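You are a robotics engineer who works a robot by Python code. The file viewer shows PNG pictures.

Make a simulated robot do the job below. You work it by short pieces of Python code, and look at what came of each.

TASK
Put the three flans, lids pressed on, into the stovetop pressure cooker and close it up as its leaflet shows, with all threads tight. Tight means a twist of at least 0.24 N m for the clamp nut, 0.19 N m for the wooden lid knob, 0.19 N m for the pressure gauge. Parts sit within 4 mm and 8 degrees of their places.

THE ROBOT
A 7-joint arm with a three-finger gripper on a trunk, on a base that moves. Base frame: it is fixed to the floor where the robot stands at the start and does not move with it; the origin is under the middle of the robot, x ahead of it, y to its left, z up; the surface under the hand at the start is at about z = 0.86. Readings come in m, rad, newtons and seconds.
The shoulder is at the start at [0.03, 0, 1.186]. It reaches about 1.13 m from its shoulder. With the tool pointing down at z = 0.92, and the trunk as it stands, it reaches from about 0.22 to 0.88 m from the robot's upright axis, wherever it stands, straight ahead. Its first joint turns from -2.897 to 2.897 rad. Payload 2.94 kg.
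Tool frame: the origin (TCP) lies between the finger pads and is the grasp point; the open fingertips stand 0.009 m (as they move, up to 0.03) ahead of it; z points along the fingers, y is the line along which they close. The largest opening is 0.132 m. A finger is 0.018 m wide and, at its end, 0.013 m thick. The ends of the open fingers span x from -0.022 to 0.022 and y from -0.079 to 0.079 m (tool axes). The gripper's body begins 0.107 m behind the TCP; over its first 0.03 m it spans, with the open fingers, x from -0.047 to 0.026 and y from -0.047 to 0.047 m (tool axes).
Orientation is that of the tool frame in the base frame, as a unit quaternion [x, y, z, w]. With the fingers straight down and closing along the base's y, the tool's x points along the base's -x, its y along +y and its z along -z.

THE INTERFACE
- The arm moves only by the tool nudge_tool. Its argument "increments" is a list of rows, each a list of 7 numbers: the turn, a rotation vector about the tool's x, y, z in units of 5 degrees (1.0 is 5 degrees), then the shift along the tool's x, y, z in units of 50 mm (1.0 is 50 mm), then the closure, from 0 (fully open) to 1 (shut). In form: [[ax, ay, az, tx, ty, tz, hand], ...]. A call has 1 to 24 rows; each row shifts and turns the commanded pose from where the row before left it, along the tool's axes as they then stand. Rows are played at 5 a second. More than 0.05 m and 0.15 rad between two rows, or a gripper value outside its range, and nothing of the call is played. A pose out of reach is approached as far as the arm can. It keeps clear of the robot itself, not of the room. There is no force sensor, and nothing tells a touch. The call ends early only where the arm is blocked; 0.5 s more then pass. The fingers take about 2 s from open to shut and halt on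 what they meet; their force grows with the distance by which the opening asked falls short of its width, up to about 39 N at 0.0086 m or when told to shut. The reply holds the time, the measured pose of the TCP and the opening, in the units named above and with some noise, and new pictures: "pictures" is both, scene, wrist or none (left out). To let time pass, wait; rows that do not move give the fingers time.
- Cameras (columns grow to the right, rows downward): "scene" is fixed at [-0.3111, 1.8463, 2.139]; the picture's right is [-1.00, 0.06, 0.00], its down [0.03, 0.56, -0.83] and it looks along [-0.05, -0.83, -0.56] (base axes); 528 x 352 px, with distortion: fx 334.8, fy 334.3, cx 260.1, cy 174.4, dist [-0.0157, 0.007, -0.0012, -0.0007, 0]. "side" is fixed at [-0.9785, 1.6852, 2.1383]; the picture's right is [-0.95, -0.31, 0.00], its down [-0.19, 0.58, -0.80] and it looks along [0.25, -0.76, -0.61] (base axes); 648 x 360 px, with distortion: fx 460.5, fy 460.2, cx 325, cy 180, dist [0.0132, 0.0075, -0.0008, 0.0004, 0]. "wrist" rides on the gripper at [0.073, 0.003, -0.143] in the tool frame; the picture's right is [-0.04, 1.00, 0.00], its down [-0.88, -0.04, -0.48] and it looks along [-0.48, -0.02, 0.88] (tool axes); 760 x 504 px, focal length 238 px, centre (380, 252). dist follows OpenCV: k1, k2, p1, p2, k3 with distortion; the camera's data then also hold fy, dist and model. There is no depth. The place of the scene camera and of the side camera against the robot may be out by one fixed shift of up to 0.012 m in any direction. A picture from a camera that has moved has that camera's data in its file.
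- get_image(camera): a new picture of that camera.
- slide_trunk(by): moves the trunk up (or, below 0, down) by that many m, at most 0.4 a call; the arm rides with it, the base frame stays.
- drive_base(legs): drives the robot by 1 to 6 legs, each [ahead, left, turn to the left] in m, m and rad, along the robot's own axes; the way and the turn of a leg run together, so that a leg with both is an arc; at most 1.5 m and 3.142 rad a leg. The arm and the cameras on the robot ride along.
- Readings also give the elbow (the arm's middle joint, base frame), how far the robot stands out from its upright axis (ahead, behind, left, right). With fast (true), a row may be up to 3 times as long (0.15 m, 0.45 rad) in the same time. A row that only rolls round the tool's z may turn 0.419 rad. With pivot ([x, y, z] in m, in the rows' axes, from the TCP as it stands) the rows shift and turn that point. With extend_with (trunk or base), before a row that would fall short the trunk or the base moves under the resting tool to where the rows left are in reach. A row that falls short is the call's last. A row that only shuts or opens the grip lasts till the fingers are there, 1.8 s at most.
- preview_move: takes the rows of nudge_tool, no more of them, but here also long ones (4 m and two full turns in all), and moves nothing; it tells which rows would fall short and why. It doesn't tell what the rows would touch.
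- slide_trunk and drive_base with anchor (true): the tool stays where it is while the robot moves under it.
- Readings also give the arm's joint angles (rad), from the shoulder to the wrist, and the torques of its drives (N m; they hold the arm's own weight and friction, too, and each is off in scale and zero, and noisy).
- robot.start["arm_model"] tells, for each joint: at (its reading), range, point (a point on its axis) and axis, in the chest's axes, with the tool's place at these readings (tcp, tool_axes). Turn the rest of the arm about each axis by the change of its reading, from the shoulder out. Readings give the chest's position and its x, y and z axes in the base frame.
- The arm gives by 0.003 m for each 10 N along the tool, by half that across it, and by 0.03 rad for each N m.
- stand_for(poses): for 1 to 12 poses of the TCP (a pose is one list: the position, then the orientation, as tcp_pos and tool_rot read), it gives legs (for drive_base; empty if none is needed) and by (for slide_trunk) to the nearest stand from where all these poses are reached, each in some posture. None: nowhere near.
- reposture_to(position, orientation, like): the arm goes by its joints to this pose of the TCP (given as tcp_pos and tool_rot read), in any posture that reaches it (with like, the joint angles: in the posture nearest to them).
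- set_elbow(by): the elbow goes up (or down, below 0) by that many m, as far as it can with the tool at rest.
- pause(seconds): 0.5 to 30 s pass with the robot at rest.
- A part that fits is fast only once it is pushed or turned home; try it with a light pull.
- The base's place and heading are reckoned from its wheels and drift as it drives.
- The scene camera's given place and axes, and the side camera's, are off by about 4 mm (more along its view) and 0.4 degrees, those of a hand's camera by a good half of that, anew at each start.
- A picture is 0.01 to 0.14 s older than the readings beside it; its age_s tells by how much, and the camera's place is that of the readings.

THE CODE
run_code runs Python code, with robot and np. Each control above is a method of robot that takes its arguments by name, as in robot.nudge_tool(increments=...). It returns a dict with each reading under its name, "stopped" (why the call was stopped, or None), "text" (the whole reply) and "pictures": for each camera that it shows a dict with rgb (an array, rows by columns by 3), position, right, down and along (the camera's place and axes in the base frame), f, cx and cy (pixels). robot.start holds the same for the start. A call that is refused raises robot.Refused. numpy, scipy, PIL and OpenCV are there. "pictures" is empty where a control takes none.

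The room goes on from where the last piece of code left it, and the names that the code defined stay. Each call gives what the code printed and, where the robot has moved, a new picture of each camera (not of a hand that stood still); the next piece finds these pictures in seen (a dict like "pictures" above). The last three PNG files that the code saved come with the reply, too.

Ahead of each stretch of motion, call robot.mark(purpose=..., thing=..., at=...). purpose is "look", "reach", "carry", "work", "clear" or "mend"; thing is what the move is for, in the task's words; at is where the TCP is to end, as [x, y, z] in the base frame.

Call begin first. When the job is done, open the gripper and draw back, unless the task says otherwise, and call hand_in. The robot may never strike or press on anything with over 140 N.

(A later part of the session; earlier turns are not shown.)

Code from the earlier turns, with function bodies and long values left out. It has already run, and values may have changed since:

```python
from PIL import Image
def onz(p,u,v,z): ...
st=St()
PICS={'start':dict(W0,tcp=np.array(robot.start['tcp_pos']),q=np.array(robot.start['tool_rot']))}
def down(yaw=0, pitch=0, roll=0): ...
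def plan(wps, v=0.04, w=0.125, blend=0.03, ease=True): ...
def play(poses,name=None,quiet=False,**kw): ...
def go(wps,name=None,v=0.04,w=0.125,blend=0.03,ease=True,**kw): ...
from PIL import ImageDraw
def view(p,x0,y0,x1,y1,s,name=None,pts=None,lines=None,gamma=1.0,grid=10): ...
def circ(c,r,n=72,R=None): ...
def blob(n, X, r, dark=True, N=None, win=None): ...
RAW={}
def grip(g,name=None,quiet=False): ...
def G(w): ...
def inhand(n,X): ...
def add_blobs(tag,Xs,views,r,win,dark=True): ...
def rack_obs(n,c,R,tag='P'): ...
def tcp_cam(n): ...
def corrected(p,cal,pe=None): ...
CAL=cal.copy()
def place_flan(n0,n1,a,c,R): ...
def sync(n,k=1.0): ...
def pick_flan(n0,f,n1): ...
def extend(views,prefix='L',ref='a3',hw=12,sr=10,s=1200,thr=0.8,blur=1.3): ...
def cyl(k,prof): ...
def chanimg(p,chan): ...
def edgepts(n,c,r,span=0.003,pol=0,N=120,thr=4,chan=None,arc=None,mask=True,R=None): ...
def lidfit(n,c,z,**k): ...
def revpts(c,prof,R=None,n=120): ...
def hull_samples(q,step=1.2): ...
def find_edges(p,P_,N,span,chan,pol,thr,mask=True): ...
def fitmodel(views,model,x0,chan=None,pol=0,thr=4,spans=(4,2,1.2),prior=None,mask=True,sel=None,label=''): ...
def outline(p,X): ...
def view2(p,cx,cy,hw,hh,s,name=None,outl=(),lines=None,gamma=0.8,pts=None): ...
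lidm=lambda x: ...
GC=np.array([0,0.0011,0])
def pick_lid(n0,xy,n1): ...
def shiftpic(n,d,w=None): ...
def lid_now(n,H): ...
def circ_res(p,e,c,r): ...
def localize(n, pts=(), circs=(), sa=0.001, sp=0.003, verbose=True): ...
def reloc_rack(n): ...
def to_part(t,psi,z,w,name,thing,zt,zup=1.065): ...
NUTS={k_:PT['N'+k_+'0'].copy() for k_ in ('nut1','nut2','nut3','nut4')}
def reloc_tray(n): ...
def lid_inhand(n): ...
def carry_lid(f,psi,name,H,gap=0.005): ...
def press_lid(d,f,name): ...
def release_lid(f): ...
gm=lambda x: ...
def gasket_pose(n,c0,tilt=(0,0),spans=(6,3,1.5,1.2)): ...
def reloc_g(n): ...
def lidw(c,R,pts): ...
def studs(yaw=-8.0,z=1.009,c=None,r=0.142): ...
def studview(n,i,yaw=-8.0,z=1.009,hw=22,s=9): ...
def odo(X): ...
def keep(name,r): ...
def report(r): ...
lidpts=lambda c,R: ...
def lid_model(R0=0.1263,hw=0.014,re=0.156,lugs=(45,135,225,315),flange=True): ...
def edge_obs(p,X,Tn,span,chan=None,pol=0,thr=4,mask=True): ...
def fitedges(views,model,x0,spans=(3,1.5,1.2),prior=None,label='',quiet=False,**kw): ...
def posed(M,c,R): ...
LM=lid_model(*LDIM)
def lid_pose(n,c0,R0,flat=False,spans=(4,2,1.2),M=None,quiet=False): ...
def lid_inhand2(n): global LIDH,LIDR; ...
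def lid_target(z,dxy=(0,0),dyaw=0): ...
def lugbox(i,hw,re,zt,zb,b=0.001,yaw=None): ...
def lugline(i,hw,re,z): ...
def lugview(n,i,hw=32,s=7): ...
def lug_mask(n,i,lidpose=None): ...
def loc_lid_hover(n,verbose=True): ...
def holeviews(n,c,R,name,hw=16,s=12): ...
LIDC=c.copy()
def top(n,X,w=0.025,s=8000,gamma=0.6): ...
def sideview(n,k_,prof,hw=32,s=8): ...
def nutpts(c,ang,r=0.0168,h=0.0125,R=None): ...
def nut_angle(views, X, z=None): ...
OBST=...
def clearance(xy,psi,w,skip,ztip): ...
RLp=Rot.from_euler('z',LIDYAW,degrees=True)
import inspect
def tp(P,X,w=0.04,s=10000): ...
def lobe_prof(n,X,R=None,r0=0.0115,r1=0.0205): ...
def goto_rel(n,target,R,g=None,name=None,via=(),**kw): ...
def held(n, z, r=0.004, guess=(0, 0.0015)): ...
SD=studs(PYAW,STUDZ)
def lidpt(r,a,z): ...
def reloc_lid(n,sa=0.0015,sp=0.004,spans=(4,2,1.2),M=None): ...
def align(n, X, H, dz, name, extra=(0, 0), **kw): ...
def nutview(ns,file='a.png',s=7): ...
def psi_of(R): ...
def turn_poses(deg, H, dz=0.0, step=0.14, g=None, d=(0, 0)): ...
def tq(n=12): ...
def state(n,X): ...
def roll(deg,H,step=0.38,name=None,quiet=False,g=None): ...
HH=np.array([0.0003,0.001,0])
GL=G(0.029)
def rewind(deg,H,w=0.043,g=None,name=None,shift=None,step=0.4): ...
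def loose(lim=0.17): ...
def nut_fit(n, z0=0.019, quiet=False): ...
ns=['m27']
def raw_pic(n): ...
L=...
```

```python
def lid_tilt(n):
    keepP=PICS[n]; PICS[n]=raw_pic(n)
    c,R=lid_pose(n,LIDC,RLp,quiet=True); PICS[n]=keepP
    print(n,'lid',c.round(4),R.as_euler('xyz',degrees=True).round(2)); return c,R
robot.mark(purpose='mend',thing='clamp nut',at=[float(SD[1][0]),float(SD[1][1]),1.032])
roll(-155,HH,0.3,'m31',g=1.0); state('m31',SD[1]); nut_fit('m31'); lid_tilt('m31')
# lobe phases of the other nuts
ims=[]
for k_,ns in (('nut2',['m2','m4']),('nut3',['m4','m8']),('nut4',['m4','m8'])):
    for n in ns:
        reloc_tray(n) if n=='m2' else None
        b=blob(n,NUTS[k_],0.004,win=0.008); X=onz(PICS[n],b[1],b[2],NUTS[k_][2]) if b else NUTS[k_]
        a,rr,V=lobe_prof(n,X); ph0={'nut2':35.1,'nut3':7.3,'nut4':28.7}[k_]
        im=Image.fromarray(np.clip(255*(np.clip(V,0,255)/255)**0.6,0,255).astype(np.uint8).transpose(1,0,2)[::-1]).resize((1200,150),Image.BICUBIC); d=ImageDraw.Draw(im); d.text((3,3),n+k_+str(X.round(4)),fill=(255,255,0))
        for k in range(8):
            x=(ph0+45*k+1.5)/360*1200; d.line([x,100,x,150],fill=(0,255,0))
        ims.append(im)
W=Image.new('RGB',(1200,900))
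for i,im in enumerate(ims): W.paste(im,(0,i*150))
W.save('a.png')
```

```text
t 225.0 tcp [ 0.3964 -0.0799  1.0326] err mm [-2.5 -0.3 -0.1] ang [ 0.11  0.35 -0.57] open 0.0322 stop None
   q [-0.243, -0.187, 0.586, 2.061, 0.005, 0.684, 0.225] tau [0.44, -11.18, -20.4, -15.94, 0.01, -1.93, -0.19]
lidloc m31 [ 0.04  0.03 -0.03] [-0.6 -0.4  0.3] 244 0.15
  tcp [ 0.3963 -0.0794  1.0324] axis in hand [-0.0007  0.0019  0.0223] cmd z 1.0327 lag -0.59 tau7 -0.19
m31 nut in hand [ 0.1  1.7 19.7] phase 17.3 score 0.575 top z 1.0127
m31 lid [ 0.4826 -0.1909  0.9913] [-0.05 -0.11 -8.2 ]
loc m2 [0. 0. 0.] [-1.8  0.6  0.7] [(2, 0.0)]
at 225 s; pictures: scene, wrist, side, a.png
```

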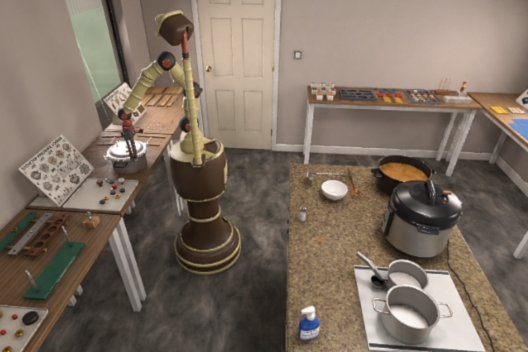

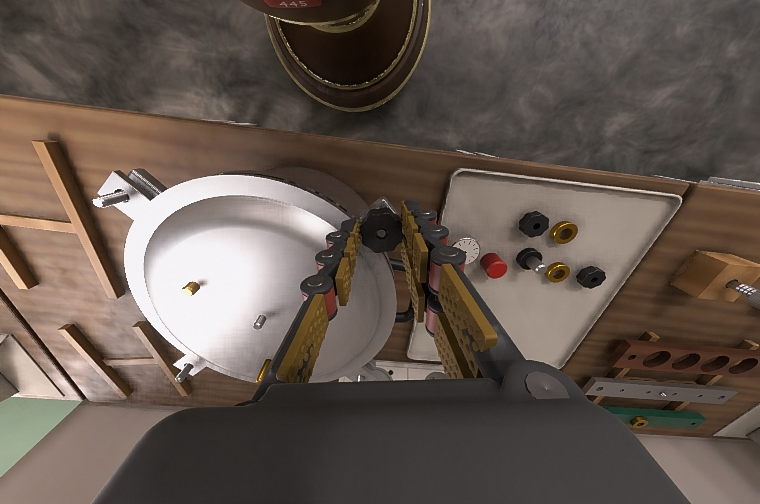

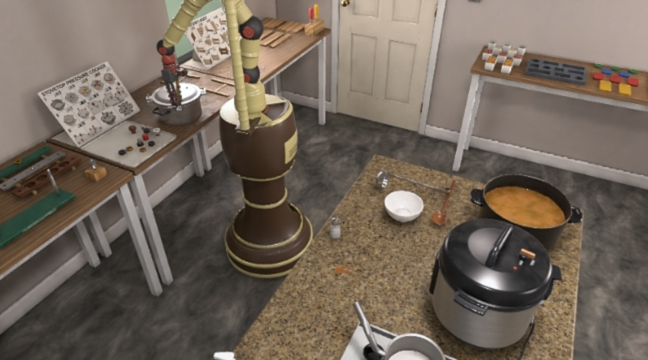

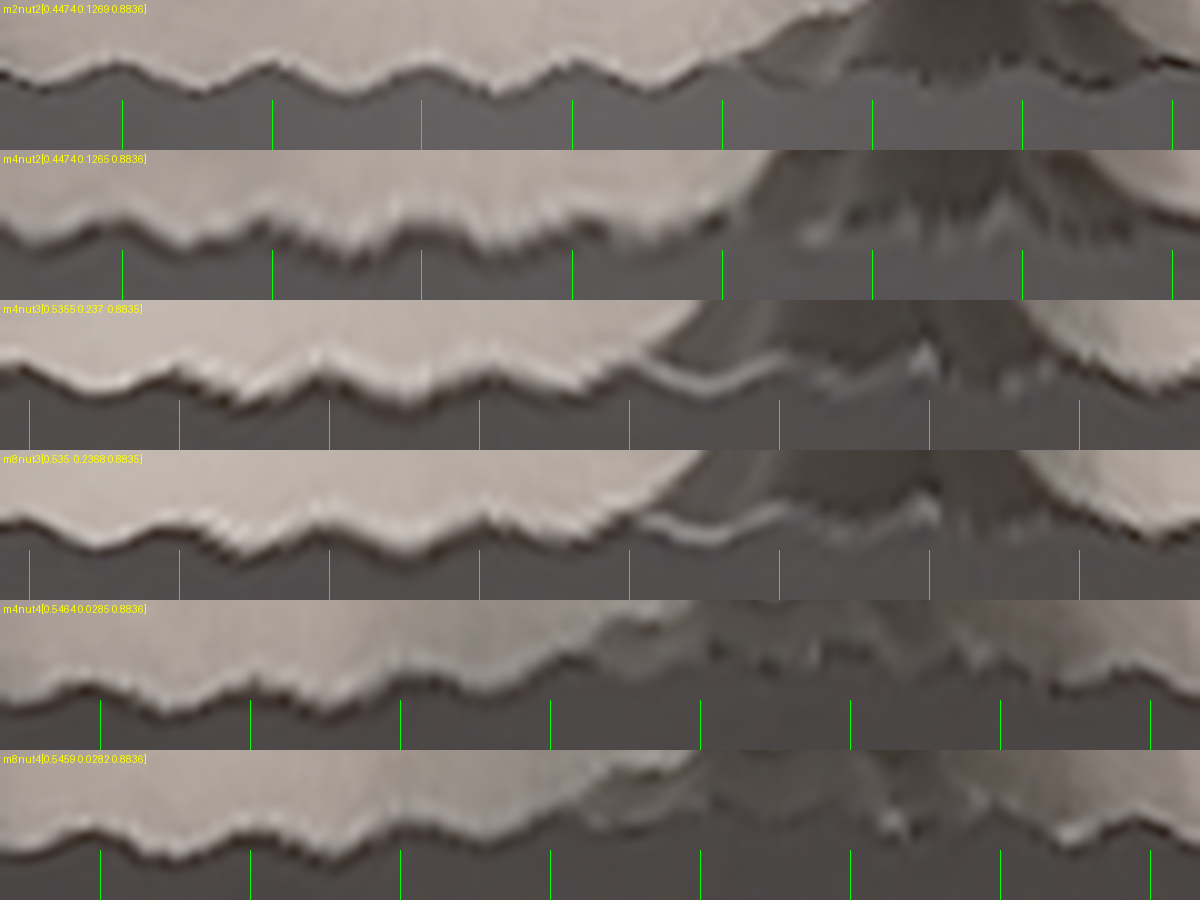

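```python
NPH={1:None}
print('psi now',psi_of(st.R))
for k_,ph in (('nut2',35.1),('nut3',7.3),('nut4',28.7)):
    print(k_,[(round(ps,1),round(clearance(NUTS[k_],ps,0.045,[k_],0.874)[0]*1e3,1)) for ps in ph+22.5+45*np.arange(-2,4)])
OFF=np.array([0.0018,-0.0012,0.0009])
robot.mark(purpose='clear',thing='clamp nut',at=[float(st.p[0]),float(st.p[1]),1.065])
grip(G(0.045),quiet=True)
def reach(t,psi,z,w,name,thing,zup=1.068,zslow=0.03,gc=GC):
    R1=down(psi); tt=np.array([t[0],t[1],z])-R1.apply(gc)+OFF
    robot.mark(purpose='reach',thing=thing,at=[float(t[0]),float(t[1]),float(z)])
    p=st.p.copy(); dv=(tt-p)*[1,1,0]; dv/=np.linalg.norm(dv); ps0=st_psi()
    mid=lambda f: down(ps0+f*(psi-ps0))
    k=max(1,int(np.ceil(abs(psi-ps0)/150)))
    a=np.r_[p[:2]+0.004*dv[:2],max(zup,p[2]+0.035)]; b=np.r_[tt[:2]-0.015*dv[:2],zup-0.025]
    wps=[(np.r_[p[:2],p[2]+0.02],),(a,mid(0.05),None)]
    for i in range(1,k+1): wps.append((a+(b-a)*i/k,mid(0.05+0.8*i/k),G(w)))
    wps+=[(tt+[0,0,zslow+0.02],R1),(tt,)]
    return go(wps,name,blend=0.035)
def st_psi():
    # yaw of the hand, unwrapped by the wrist's joint
    q=st.last['joint angles']; ps=psi_of(st.R); ref=-np.degrees(q[0]+q[6])
    return ps+360*np.round((ref-ps)/360)
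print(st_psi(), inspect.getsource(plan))
```

```text
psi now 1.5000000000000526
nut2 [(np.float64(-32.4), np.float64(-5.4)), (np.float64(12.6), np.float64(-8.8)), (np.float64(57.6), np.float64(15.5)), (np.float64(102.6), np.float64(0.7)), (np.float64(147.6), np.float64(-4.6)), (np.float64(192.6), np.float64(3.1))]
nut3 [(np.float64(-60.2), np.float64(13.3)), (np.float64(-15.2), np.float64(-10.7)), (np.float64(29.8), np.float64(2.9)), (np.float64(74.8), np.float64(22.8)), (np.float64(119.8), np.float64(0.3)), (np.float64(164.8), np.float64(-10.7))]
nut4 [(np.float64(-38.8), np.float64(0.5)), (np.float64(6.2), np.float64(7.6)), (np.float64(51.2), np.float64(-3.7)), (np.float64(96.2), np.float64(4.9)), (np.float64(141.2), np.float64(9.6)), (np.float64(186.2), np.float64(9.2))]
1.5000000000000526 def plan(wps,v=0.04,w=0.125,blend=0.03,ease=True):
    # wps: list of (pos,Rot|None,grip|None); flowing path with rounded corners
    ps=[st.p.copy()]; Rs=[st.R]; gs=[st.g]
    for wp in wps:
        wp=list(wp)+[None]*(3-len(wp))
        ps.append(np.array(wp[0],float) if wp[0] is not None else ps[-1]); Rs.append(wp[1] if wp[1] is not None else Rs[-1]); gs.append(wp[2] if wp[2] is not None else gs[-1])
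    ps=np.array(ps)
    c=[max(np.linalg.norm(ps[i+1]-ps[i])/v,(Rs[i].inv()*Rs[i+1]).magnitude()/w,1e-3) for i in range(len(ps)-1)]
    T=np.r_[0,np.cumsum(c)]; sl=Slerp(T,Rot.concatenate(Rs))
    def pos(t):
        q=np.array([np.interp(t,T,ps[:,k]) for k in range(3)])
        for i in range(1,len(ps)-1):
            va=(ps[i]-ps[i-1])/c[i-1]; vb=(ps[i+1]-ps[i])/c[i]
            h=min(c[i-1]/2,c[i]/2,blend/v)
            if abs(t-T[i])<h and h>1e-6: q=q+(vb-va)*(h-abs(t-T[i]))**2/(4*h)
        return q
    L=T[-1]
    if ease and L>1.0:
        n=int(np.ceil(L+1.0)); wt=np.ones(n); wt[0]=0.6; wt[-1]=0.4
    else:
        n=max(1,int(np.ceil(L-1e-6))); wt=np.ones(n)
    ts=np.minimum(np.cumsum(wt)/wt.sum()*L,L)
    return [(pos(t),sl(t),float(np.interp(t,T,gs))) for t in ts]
at 226 s; pictures: scene, wrist, side
```

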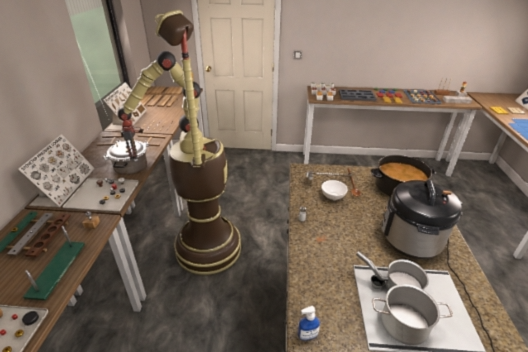

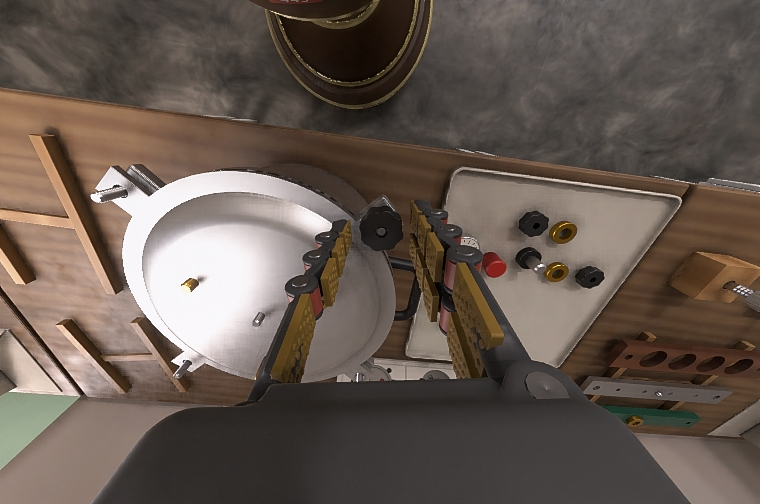

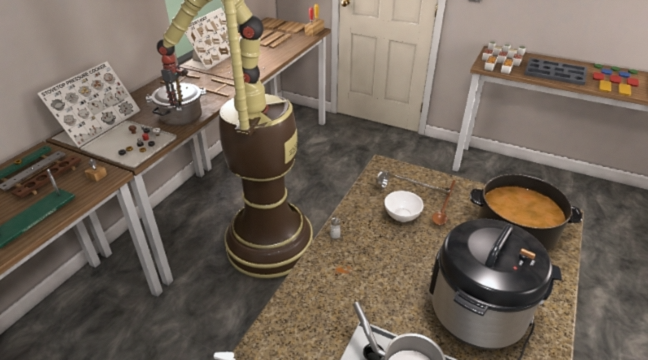

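```python
NPH={1:6.1}
def reach(t,psi,z,w,name,thing,zup=1.072,gc=GC,zb=0.985):
    R1=down(psi); tt=np.array([t[0],t[1],z])-R1.apply(gc)+OFF
    robot.mark(purpose='reach',thing=thing,at=[float(t[0]),float(t[1]),float(z)])
    p=st.p.copy(); dv=(tt-p)*[1,1,0]; dv/=np.linalg.norm(dv); ps0=st_psi()
    mid=lambda f: down(ps0+f*(psi-ps0))
    a=np.r_[p[:2]+0.004*dv[:2],max(zup,p[2]+0.035)]; b=np.r_[tt[:2]-0.012*dv[:2],zb]
    f=float(np.clip((-0.03-a[1])/(b[1]-a[1]),0.25,0.85)); m=a+f*(b-a); m[2]=a[2]
    wps=[(np.r_[p[:2],p[2]+0.02],),(a,mid(0.04),None)]
    f1=0.04+0.86*f
    if abs(psi-ps0)*(f1-0.04)>150: wps.append(((a+m)/2,mid((0.04+f1)/2),G(w)))
    wps.append((m,mid(f1),G(w)))
    if abs(psi-ps0)*(0.9-f1)>150: wps.append(((b+m)/2,mid((0.9+f1)/2),G(w)))
    wps+=[(b,mid(0.9)),(tt+[0,0,0.045],R1),(tt,)]
    return go(wps,name,blend=0.035)
reach(NUTS['nut2'],57.6,0.9045,0.045,'n1','clamp nut')
reloc_tray('n1'); print(tcp_cam('n1')[0],inhand('n1',NUTS['nut2']),st.p)
nutview(['n1'])
```

```text
t 228.7 tcp [0.4506 0.1263 0.9038] err mm [ 0.5  1.1 -1.6] ang [ 0.06 -0.1   0.04] open 0.0447 stop None
   q [-0.616, 0.26, 0.648, 1.693, -0.002, 0.534, -0.387] tau [-0.37, -19.22, -22.87, -11.49, 0.28, -0.15, -0.22]
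loc n1 [ 0.01  0.01 -0.02] [-1.7  0.3  0.1] [(4, 0.1)]
[0.4503 0.1257 0.9038] [0.0006 0.0032 0.0202] [0.4501 0.1251 0.9054]
at 229 s; pictures: scene, wrist, side, a.png
```

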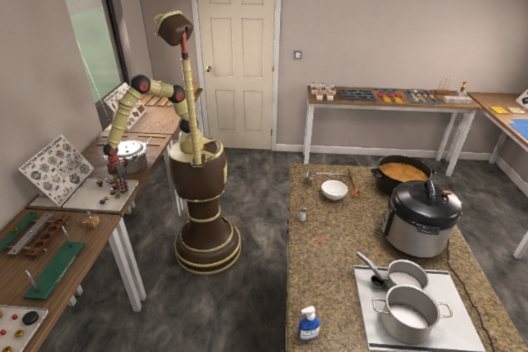

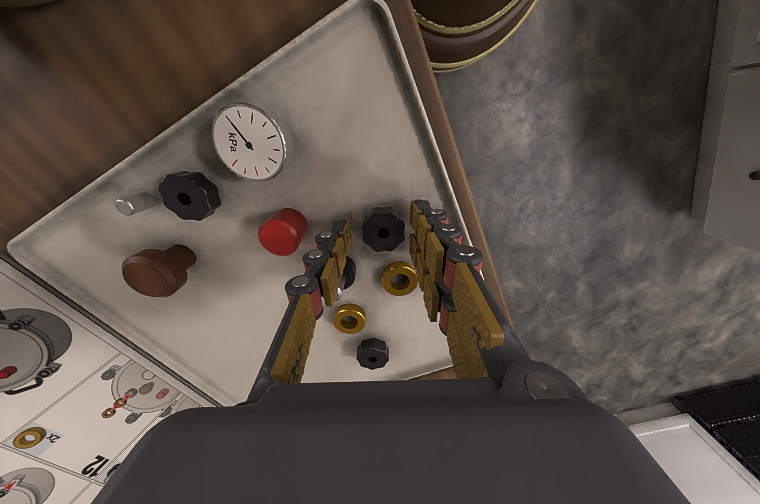

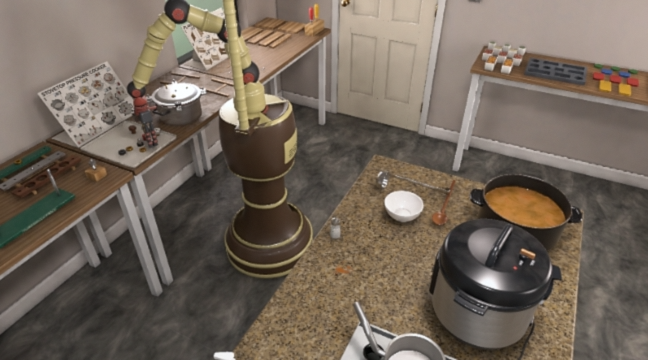

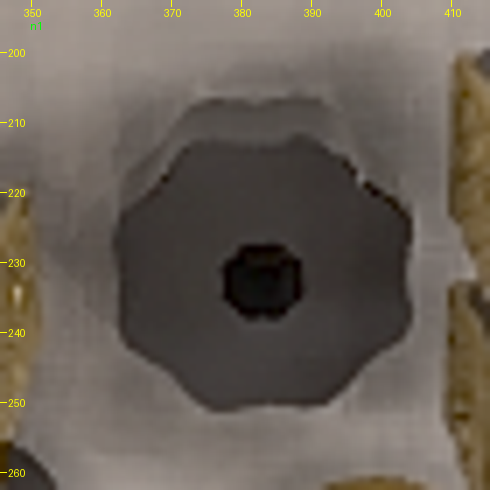

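```python
def carry(X,H,psi,z,name,thing,zfin,zup=1.088):
    R1=down(psi); tt=np.r_[X[:2],z]-R1.apply([H[0],H[1],0])+OFF
    robot.mark(purpose='carry',thing=thing,at=[float(X[0]),float(X[1]),float(zfin)])
    p=st.p.copy(); ps0=st_psi(); mid=lambda f: down(ps0+f*(psi-ps0))
    dv=(tt-p)*[1,1,0]; L=np.linalg.norm(dv); dv/=L
    a=np.r_[p[:2]+0.008*dv[:2],0.975]; b=np.r_[tt[:2]-0.012*dv[:2],zup]
    f=float(np.clip((0.0-a[1])/(b[1]-a[1]),0.12,0.8)); m=a+f*(b-a); m[2]=zup
    wps=[(p+[0,0,0.035],),(a,mid(0.05)),(m,mid(0.05+0.85*max(f,0.35))),(b,mid(0.93)),(tt+[0,0,0.012],R1),(tt,)]
    return go(wps,name,blend=0.035)
grip(1.0,'n2')
H2=held('n2',0.0202)[0]; print(H2)
NUTS.pop('nut2'); OBST.pop('nut2'); CUR=SD[3]
carry(SD[3],H2,156,1.0555,'n3','clamp nut',1.036)
reloc_lid('n3'); print(tcp_cam('n3')[0],'stud in hand',inhand('n3',SD[3]),st.p)
L=[posed(LM,LIDC,RLp)[0]]+[circ(s,0.004) for s in SD]
view('n3',0,100,560,400,2.5,'b.png',lines=L,gamma=0.8)
nutview(['n2','n3'])
```

```text
t 229.9 tcp [0.4507 0.1263 0.9041] err mm [ 0.6  1.1 -1.3] ang [-0.2  -0.11  0.2 ] open 0.0324 stop None
   q [-0.618, 0.262, 0.646, 1.691, -0.003, 0.539, -0.386] tau [-0.61, -19.96, -23.25, -11.52, 0.28, -0.26, -0.19]
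[0.0004 0.0017 0.0202]
t 234.5 tcp [ 0.5691 -0.3027  1.0552] err mm [-0.5  1.2 -1.2] ang [ 0.11 -0.02 -0.  ] open 0.0324 stop None
   q [0.243, 0.166, 0.482, 1.623, 0.002, 0.866, -2.965] tau [-1.04, -19.29, -24.49, -15.91, 0.2, -0.18, -0.13]
lidloc n3 [-0.01 -0.03  0.04] [-0.5 -1.6 -0.4] 145 0.19
[ 0.5695 -0.3029  1.0561] stud in hand [-0.0012  0.0022  0.046 ] [ 0.5696 -0.3039  1.0564]
at 235 s; pictures: scene, wrist, side, b.png, a.png
```

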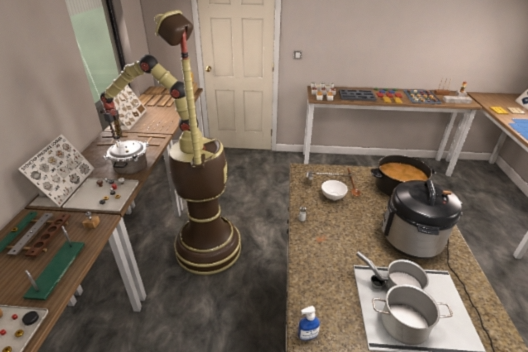

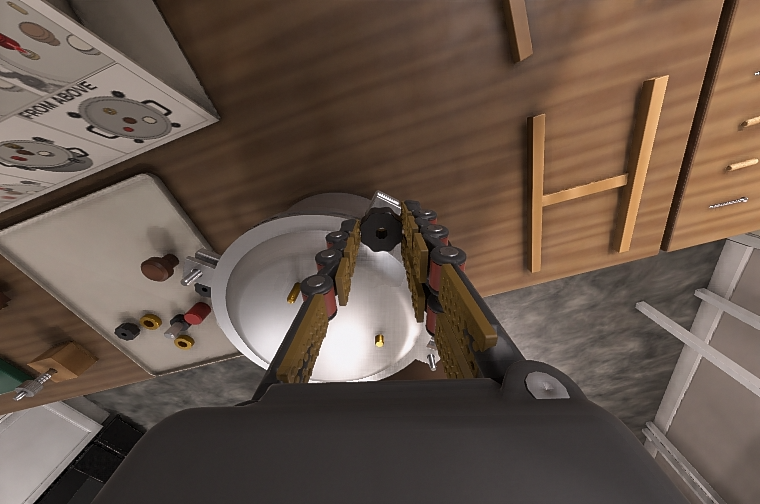

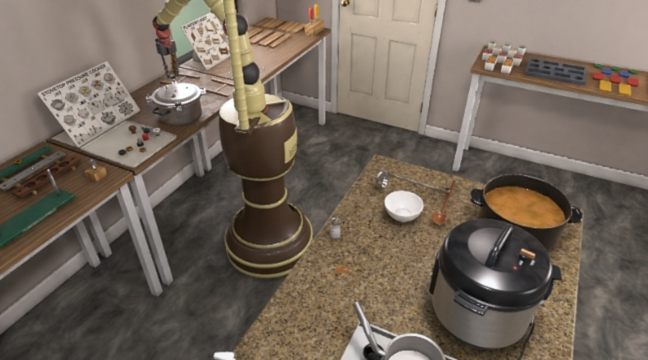

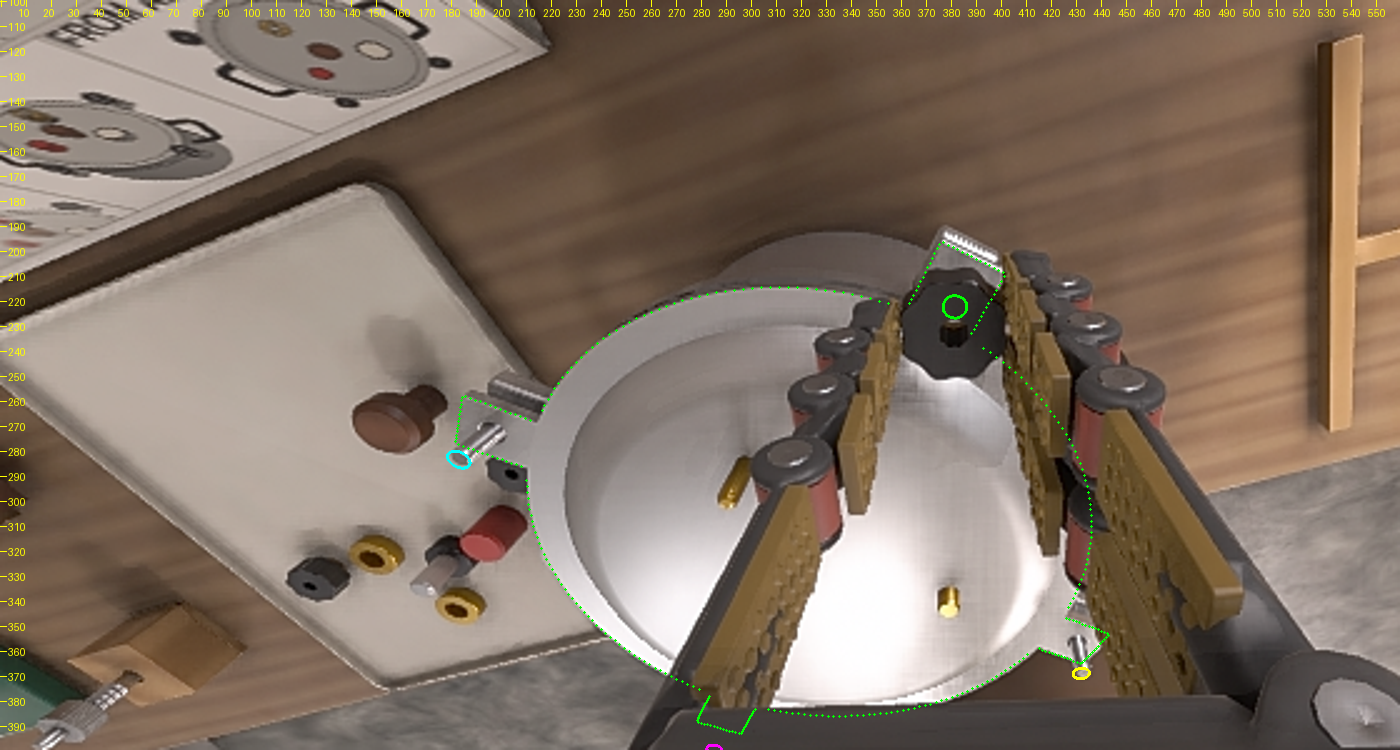

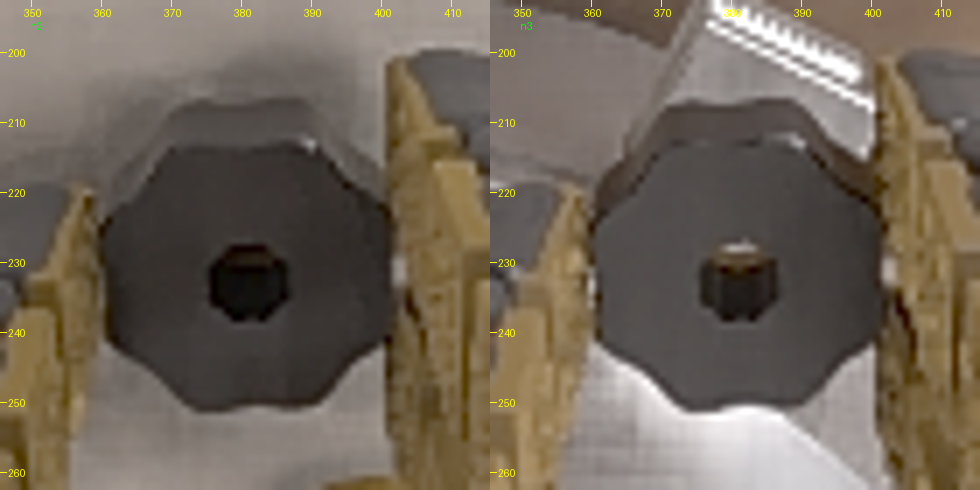

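```python
def enter(n,X,H,dz1,dz2,name,extra=(0,0),v=0.005):
    p,R=tcp_cam(n); d=np.array(X)-(p+R.apply(H)); d[2]=0; d[:2]+=extra
    print('move',(d*1e3).round(1)); return go([(st.p+d-[0,0,dz1],),(st.p+d-[0,0,dz1+dz2],)],name,v=v,blend=0.002)
enter('n3',SD[3],H2+[0,0,0.0196],0.004,0.0045,'n4')
reloc_lid('n4'); print(tcp_cam('n4')[0],'stud in hand',inhand('n4',SD[3]),st.p)
nutview(['n3','n4'])
```

```text
move [-1.7  0.2  0. ]
t 235.4 tcp [ 0.5671 -0.302   1.0469] err mm [-0.8  1.7 -1. ] ang [-0. -0. -0.] open 0.0324 stop None
   q [0.244, 0.169, 0.49, 1.627, 0.002, 0.85, -2.965] tau [-1.51, -18.41, -23.74, -15.09, 0.25, -0.27, -0.1]
lidloc n4 [-0.   -0.02  0.02] [-1.2  1.3 -1.3] 146 0.2
[ 0.5682 -0.3015  1.0477] stud in hand [0.0005 0.0029 0.0376] [ 0.5679 -0.3037  1.0479]
at 235 s; pictures: scene, wrist, side, a.png
```

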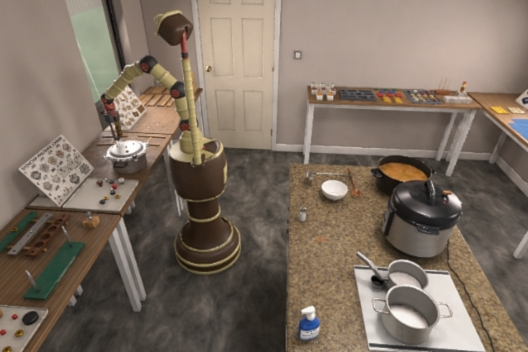

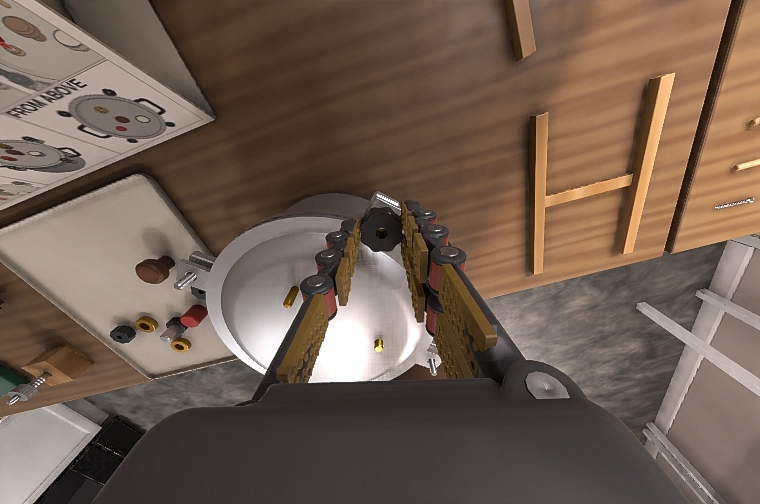

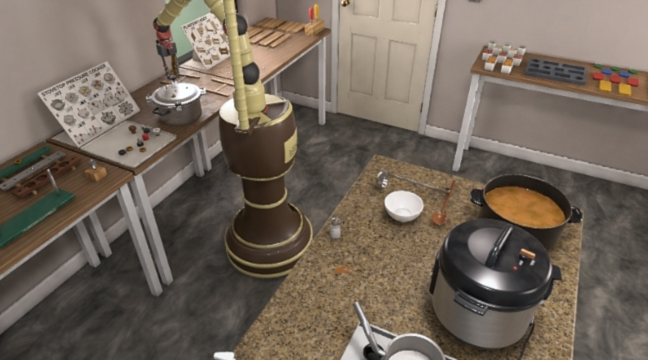

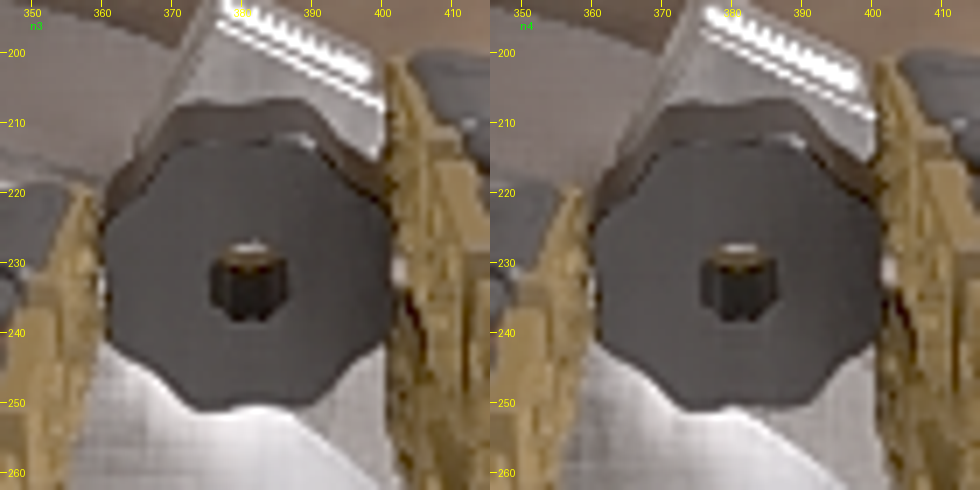

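```python
enter('n4',SD[3],H2+[0,0,0.0196],0.003,0.0108,'n5',v=0.005)
reloc_lid('n5'); print(tcp_cam('n5')[0],'stud in hand',inhand('n5',SD[3]),st.p)
nutview(['n4','n5'])
```

```text
move [-0.4 -1.2  0. ]
t 236.5 tcp [ 0.5671 -0.3041  1.0359] err mm [-0.3  0.7  1.8] ang [ 0.09 -0.14 -0.  ] open 0.0324 stop None
   q [0.248, 0.178, 0.501, 1.63, 0.003, 0.826, -2.971] tau [-0.32, -17.13, -19.95, -11.16, -0.05, 0.23, -0.14]
lidloc n5 [ 0.02 -0.01  0.05] [-1.1  0.6  1. ] 132 0.15
[ 0.5677 -0.3028  1.0365] stud in hand [0.0004 0.0015 0.0264] [ 0.5674 -0.3048  1.0341]
at 236 s; pictures: scene, wrist, side, a.png
```

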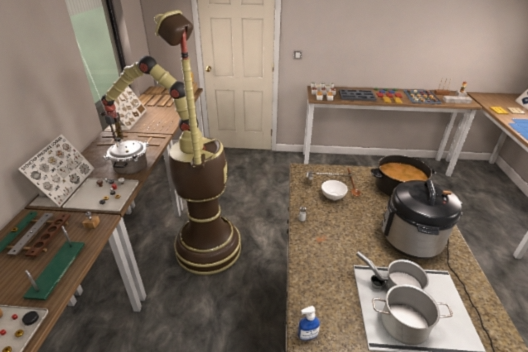

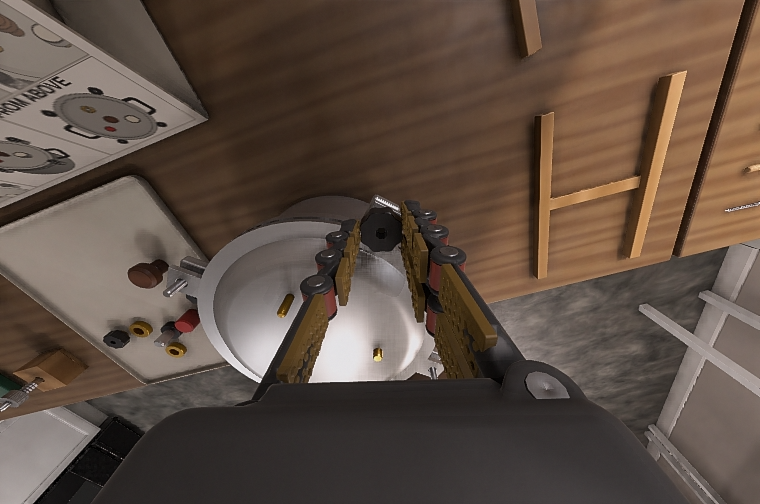

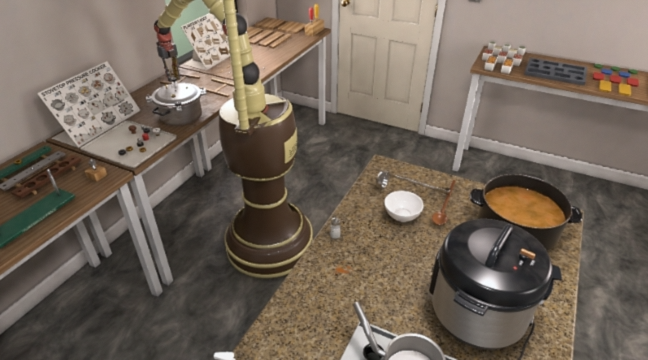

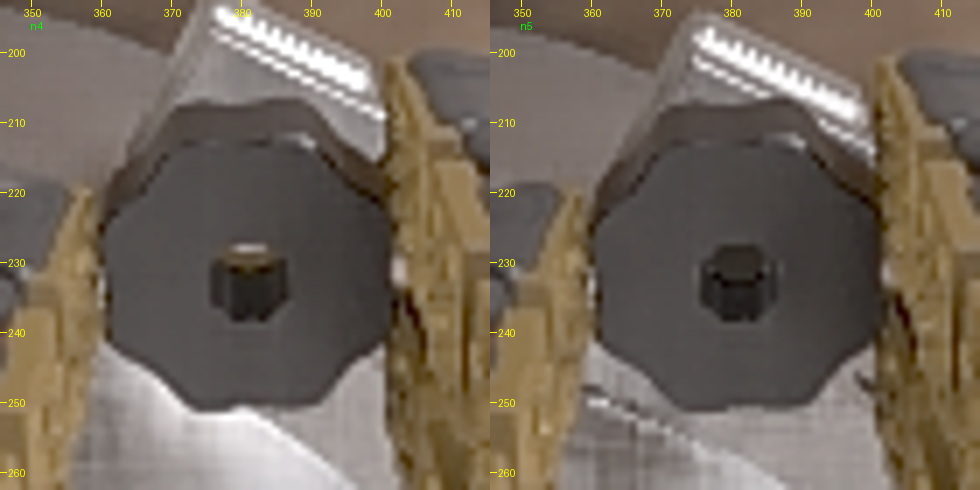

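```python
robot.mark(purpose='work',thing='clamp nut',at=[float(SD[3][0]),float(SD[3][1]),1.032])
cnt=[0]
def nm(pre):
    cnt[0]+=1; return '%s_%d'%(pre,cnt[0])
def quietloc(n):
    import io,contextlib
    with contextlib.redirect_stdout(io.StringIO()): reloc_lid(n)
def regrip(deg,X,ztcp,g,w=0.043,pre='r',H=None,gy=0.0015):
    H=HH if H is None else H
    grip(G(w),quiet=True); n=nm(pre); roll(-deg,H,0.4,n,quiet=True); quietloc(n)
    p,R=tcp_cam(n); d=np.array(X)-(p+R.apply([0.0001,gy,0])); d[2]=ztcp-p[2]
    d=np.where(np.abs(d)<0.0005,0,np.clip(d,-0.002,0.002))*0.8
    if np.abs(d).max()>0: play([(st.p+d,st.R,g),(st.p+d,st.R,g)],quiet=True)
    else: grip(g,quiet=True)
    print('  regrip: axis in hand',inhand(n,X).round(4),'shift',(d*1e3).round(1),'open',st.last['opening'])
    return n
def stroke(deg,X,pre,step=0.38,g=None,H=None):
    n=nm(pre); roll(deg,HH if H is None else H,step,n,quiet=True,g=g); quietloc(n); p,R=tcp_cam(n); r=st.last
    print(n,'t',r['clock'],'tcp',p.round(4),'axis',inhand(n,X).round(4),'lag',round((psi_of(R)-psi_of(st.R)+180)%360-180,2),'q7',r['joint angles'][6],'tau',r['joint torques'],'open',r['opening'])
    return n
HH=np.array([0.0002,0.0011,0])
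ns=['n5']; ns.append(stroke(315,SD[3],'n',0.33))
for zt in (1.034,1.033,1.0322):
    if not loose(0.22): break
    regrip(315,SD[3],zt,GL); ns.append(stroke(315,SD[3],'n')); nut_fit(ns[-1])
lid_tilt(ns[-1]); nutview(ns)
```

```text
n_1 t 240.2 tcp [ 0.5665 -0.3034  1.0352] axis [0.0006 0.0013 0.0251] lag 0.13 q7 2.525 tau [0.26, -18.59, -21.8, -12.79, 0.1, 0.28, -0.06] open 0.0324
  regrip: axis in hand [0.0001 0.0011 0.0248] shift [ 0.   0.  -0.7] open 0.0323
n_3 t 249.1 tcp [ 0.5669 -0.303   1.0324] axis [-0.      0.0015  0.0223] lag -0.12 q7 2.529 tau [0.31, -19.51, -23.18, -12.17, -0.11, 0.66, -0.13] open 0.0323
n_3 nut in hand [ 2.7  1.9 13.5] phase 20.3 score 0.624 top z 1.019
  regrip: axis in hand [0.0005 0.0013 0.0229] shift [0.4 0.  0. ] open 0.0322
n_5 t 258.0 tcp [ 0.5667 -0.3034  1.032 ] axis [0.0004 0.0013 0.0219] lag 0.23 q7 2.524 tau [-0.02, -21.13, -27.12, -16.44, 0.1, 0.1, -0.21] open 0.0322
n_5 nut in hand [ 2.7  1.8 14.5] phase 19.3 score 0.652 top z 1.0175
  regrip: axis in hand [-0.0001  0.001   0.024 ] shift [ 0.   0.4 -1.5] open 0.0327
n_7 t 266.6 tcp [ 0.5671 -0.3029  1.0315] axis [-0.0002  0.0015  0.0215] lag -0.03 q7 2.531 tau [-1.69, -18.95, -24.11, -13.02, 0.47, 0.87, -0.17] open 0.0327
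n_7 nut in hand [ 2.2  1.8 15. ] phase 17.3 score 0.63 top z 1.0166
n_7 lid [ 0.4822 -0.1914  0.9912] [-0.14  0.05 -8.4 ]
at 267 s; pictures: scene, wrist, side, a.png
```

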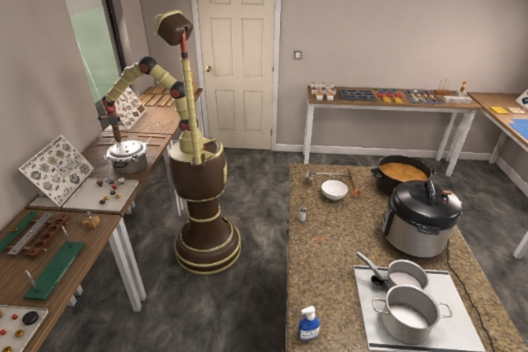

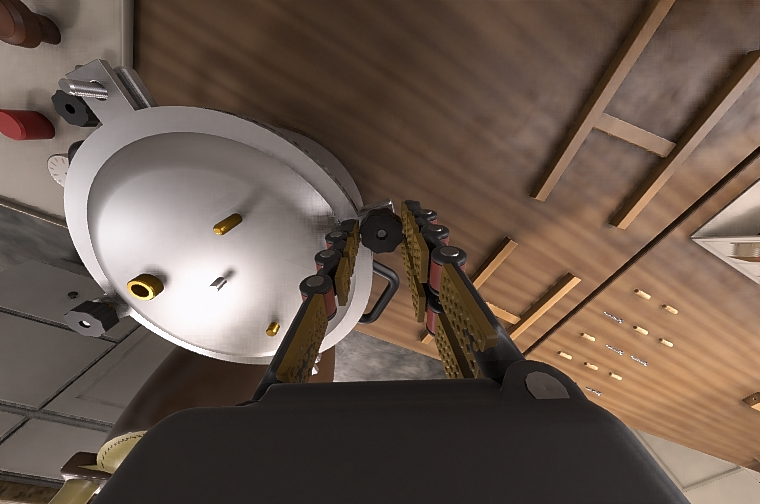

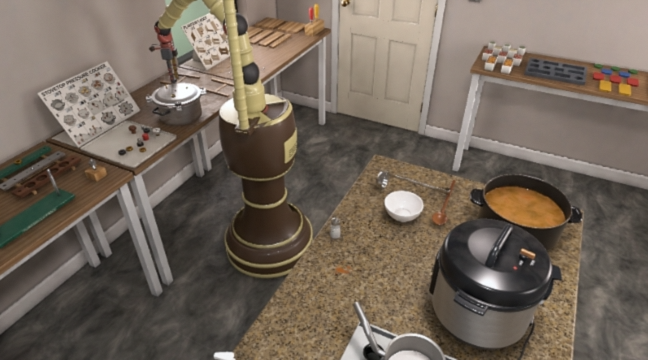

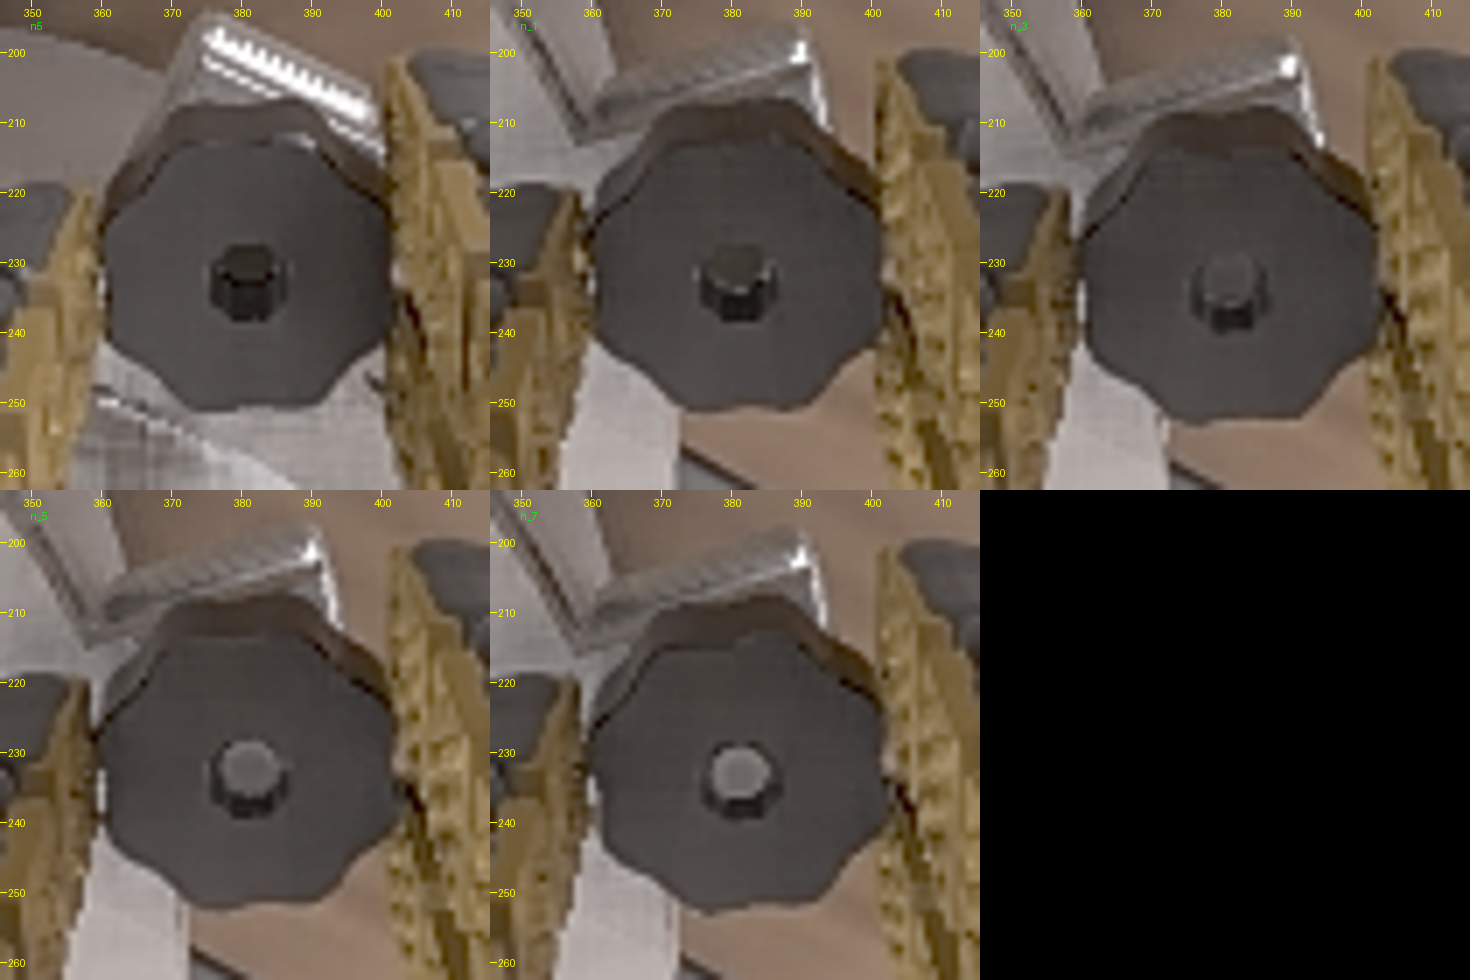

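```python
regrip(315,SD[3],1.0318,1.0)
ns=[stroke(160,SD[3],'n',0.33)]; nut_fit(ns[-1]); tot=160
while st.last['joint torques'][6]<0.22 and tot<300:
    ns.append(stroke(15,SD[3],'n',0.14)); tot+=15; c_,ph=nut_fit(ns[-1])
    if abs(ph-17)>7: break
print(tot); lid_tilt(ns[-1]); nutview(ns[-6:])
```

```text
regrip: axis in hand [-0.0004  0.0016  0.0221] shift [0. 0. 0.] open 0.0321
n_9 t 274.4 tcp [ 0.5674 -0.3064  1.0313] axis [-0.      0.002   0.0212] lag 0.13 q7 -0.175 tau [-1.18, -20.93, -26.25, -16.31, 0.33, -0.8, -0.02] open 0.0321
n_9 nut in hand [ 2.2  1.8 15.2] phase 18.2 score 0.626 top z 1.0161
n_10 t 275.3 tcp [ 0.5669 -0.3063  1.031 ] axis [0.0001 0.002  0.0209] lag 0.42 q7 0.08 tau [-0.39, -21.34, -27.07, -17.13, 0.47, -0.9, -0.03] open 0.0321
n_10 nut in hand [-0.8  1.6 20.6] phase 17.2 score 0.612 top z 1.0104
n_11 t 276.1 tcp [ 0.5657 -0.3062  1.0314] axis [-0.0004  0.0025  0.0213] lag 0.51 q7 0.344 tau [-0.26, -20.03, -26.62, -16.5, 0.31, -0.66, -0.13] open 0.0321
n_11 nut in hand [-0.7  1.7 20.1] phase 17.4 score 0.511 top z 1.0113
n_12 t 277.3 tcp [ 0.5658 -0.3059  1.0312] axis [0.     0.0023 0.0211] lag 0.26 q7 0.604 tau [0.79, -23.01, -28.92, -17.64, 0.15, -0.61, 0.07] open 0.0321
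n_12 nut in hand [ 1.9  1.3 15.1] phase 18.3 score 0.504 top z 1.0161
n_13 t 278.1 tcp [ 0.5658 -0.3052  1.0312] axis [-0.      0.002   0.0211] lag 0.41 q7 0.864 tau [2.3, -22.58, -28.21, -16.57, -0.18, 0.27, 0.14] open 0.0321
n_13 nut in hand [ 1.9  1.5 14.8] phase 16.8 score 0.543 top z 1.0164
n_14 t 278.9 tcp [ 0.5652 -0.3048  1.0309] axis [0.     0.0023 0.0208] lag 0.51 q7 1.122 tau [2.1, -22.71, -27.42, -15.81, -0.2, 0.1, 0.21] open 0.0321
n_14 nut in hand [ 0.5  1.2 17.2] phase 15.8 score 0.541 top z 1.0137
n_15 t 279.7 tcp [ 0.5656 -0.304   1.0308] axis [-0.0003  0.002   0.0207] lag 0.75 q7 1.379 tau [2.56, -23.57, -29.08, -16.87, -0.21, 0.44, 0.01] open 0.0321
n_15 nut in hand [-0.2  1.2 17.9] phase 14.0 score 0.519 top z 1.013
n_16 t 280.4 tcp [ 0.5668 -0.3024  1.0316] axis [-0.0016  0.0013  0.0215] lag 0.72 q7 1.642 tau [2.77, -21.73, -27.62, -16.6, -0.42, 0.37, 0.03] open 0.0312
n_16 nut in hand [-2.6  1.5 19.3] phase 2.9 score 0.567 top z 1.0122
265
n_16 lid [ 0.4821 -0.1909  0.9912] [ 0.01 -0.17 -8.53]
at 280 s; pictures: scene, wrist, side, a.png
```

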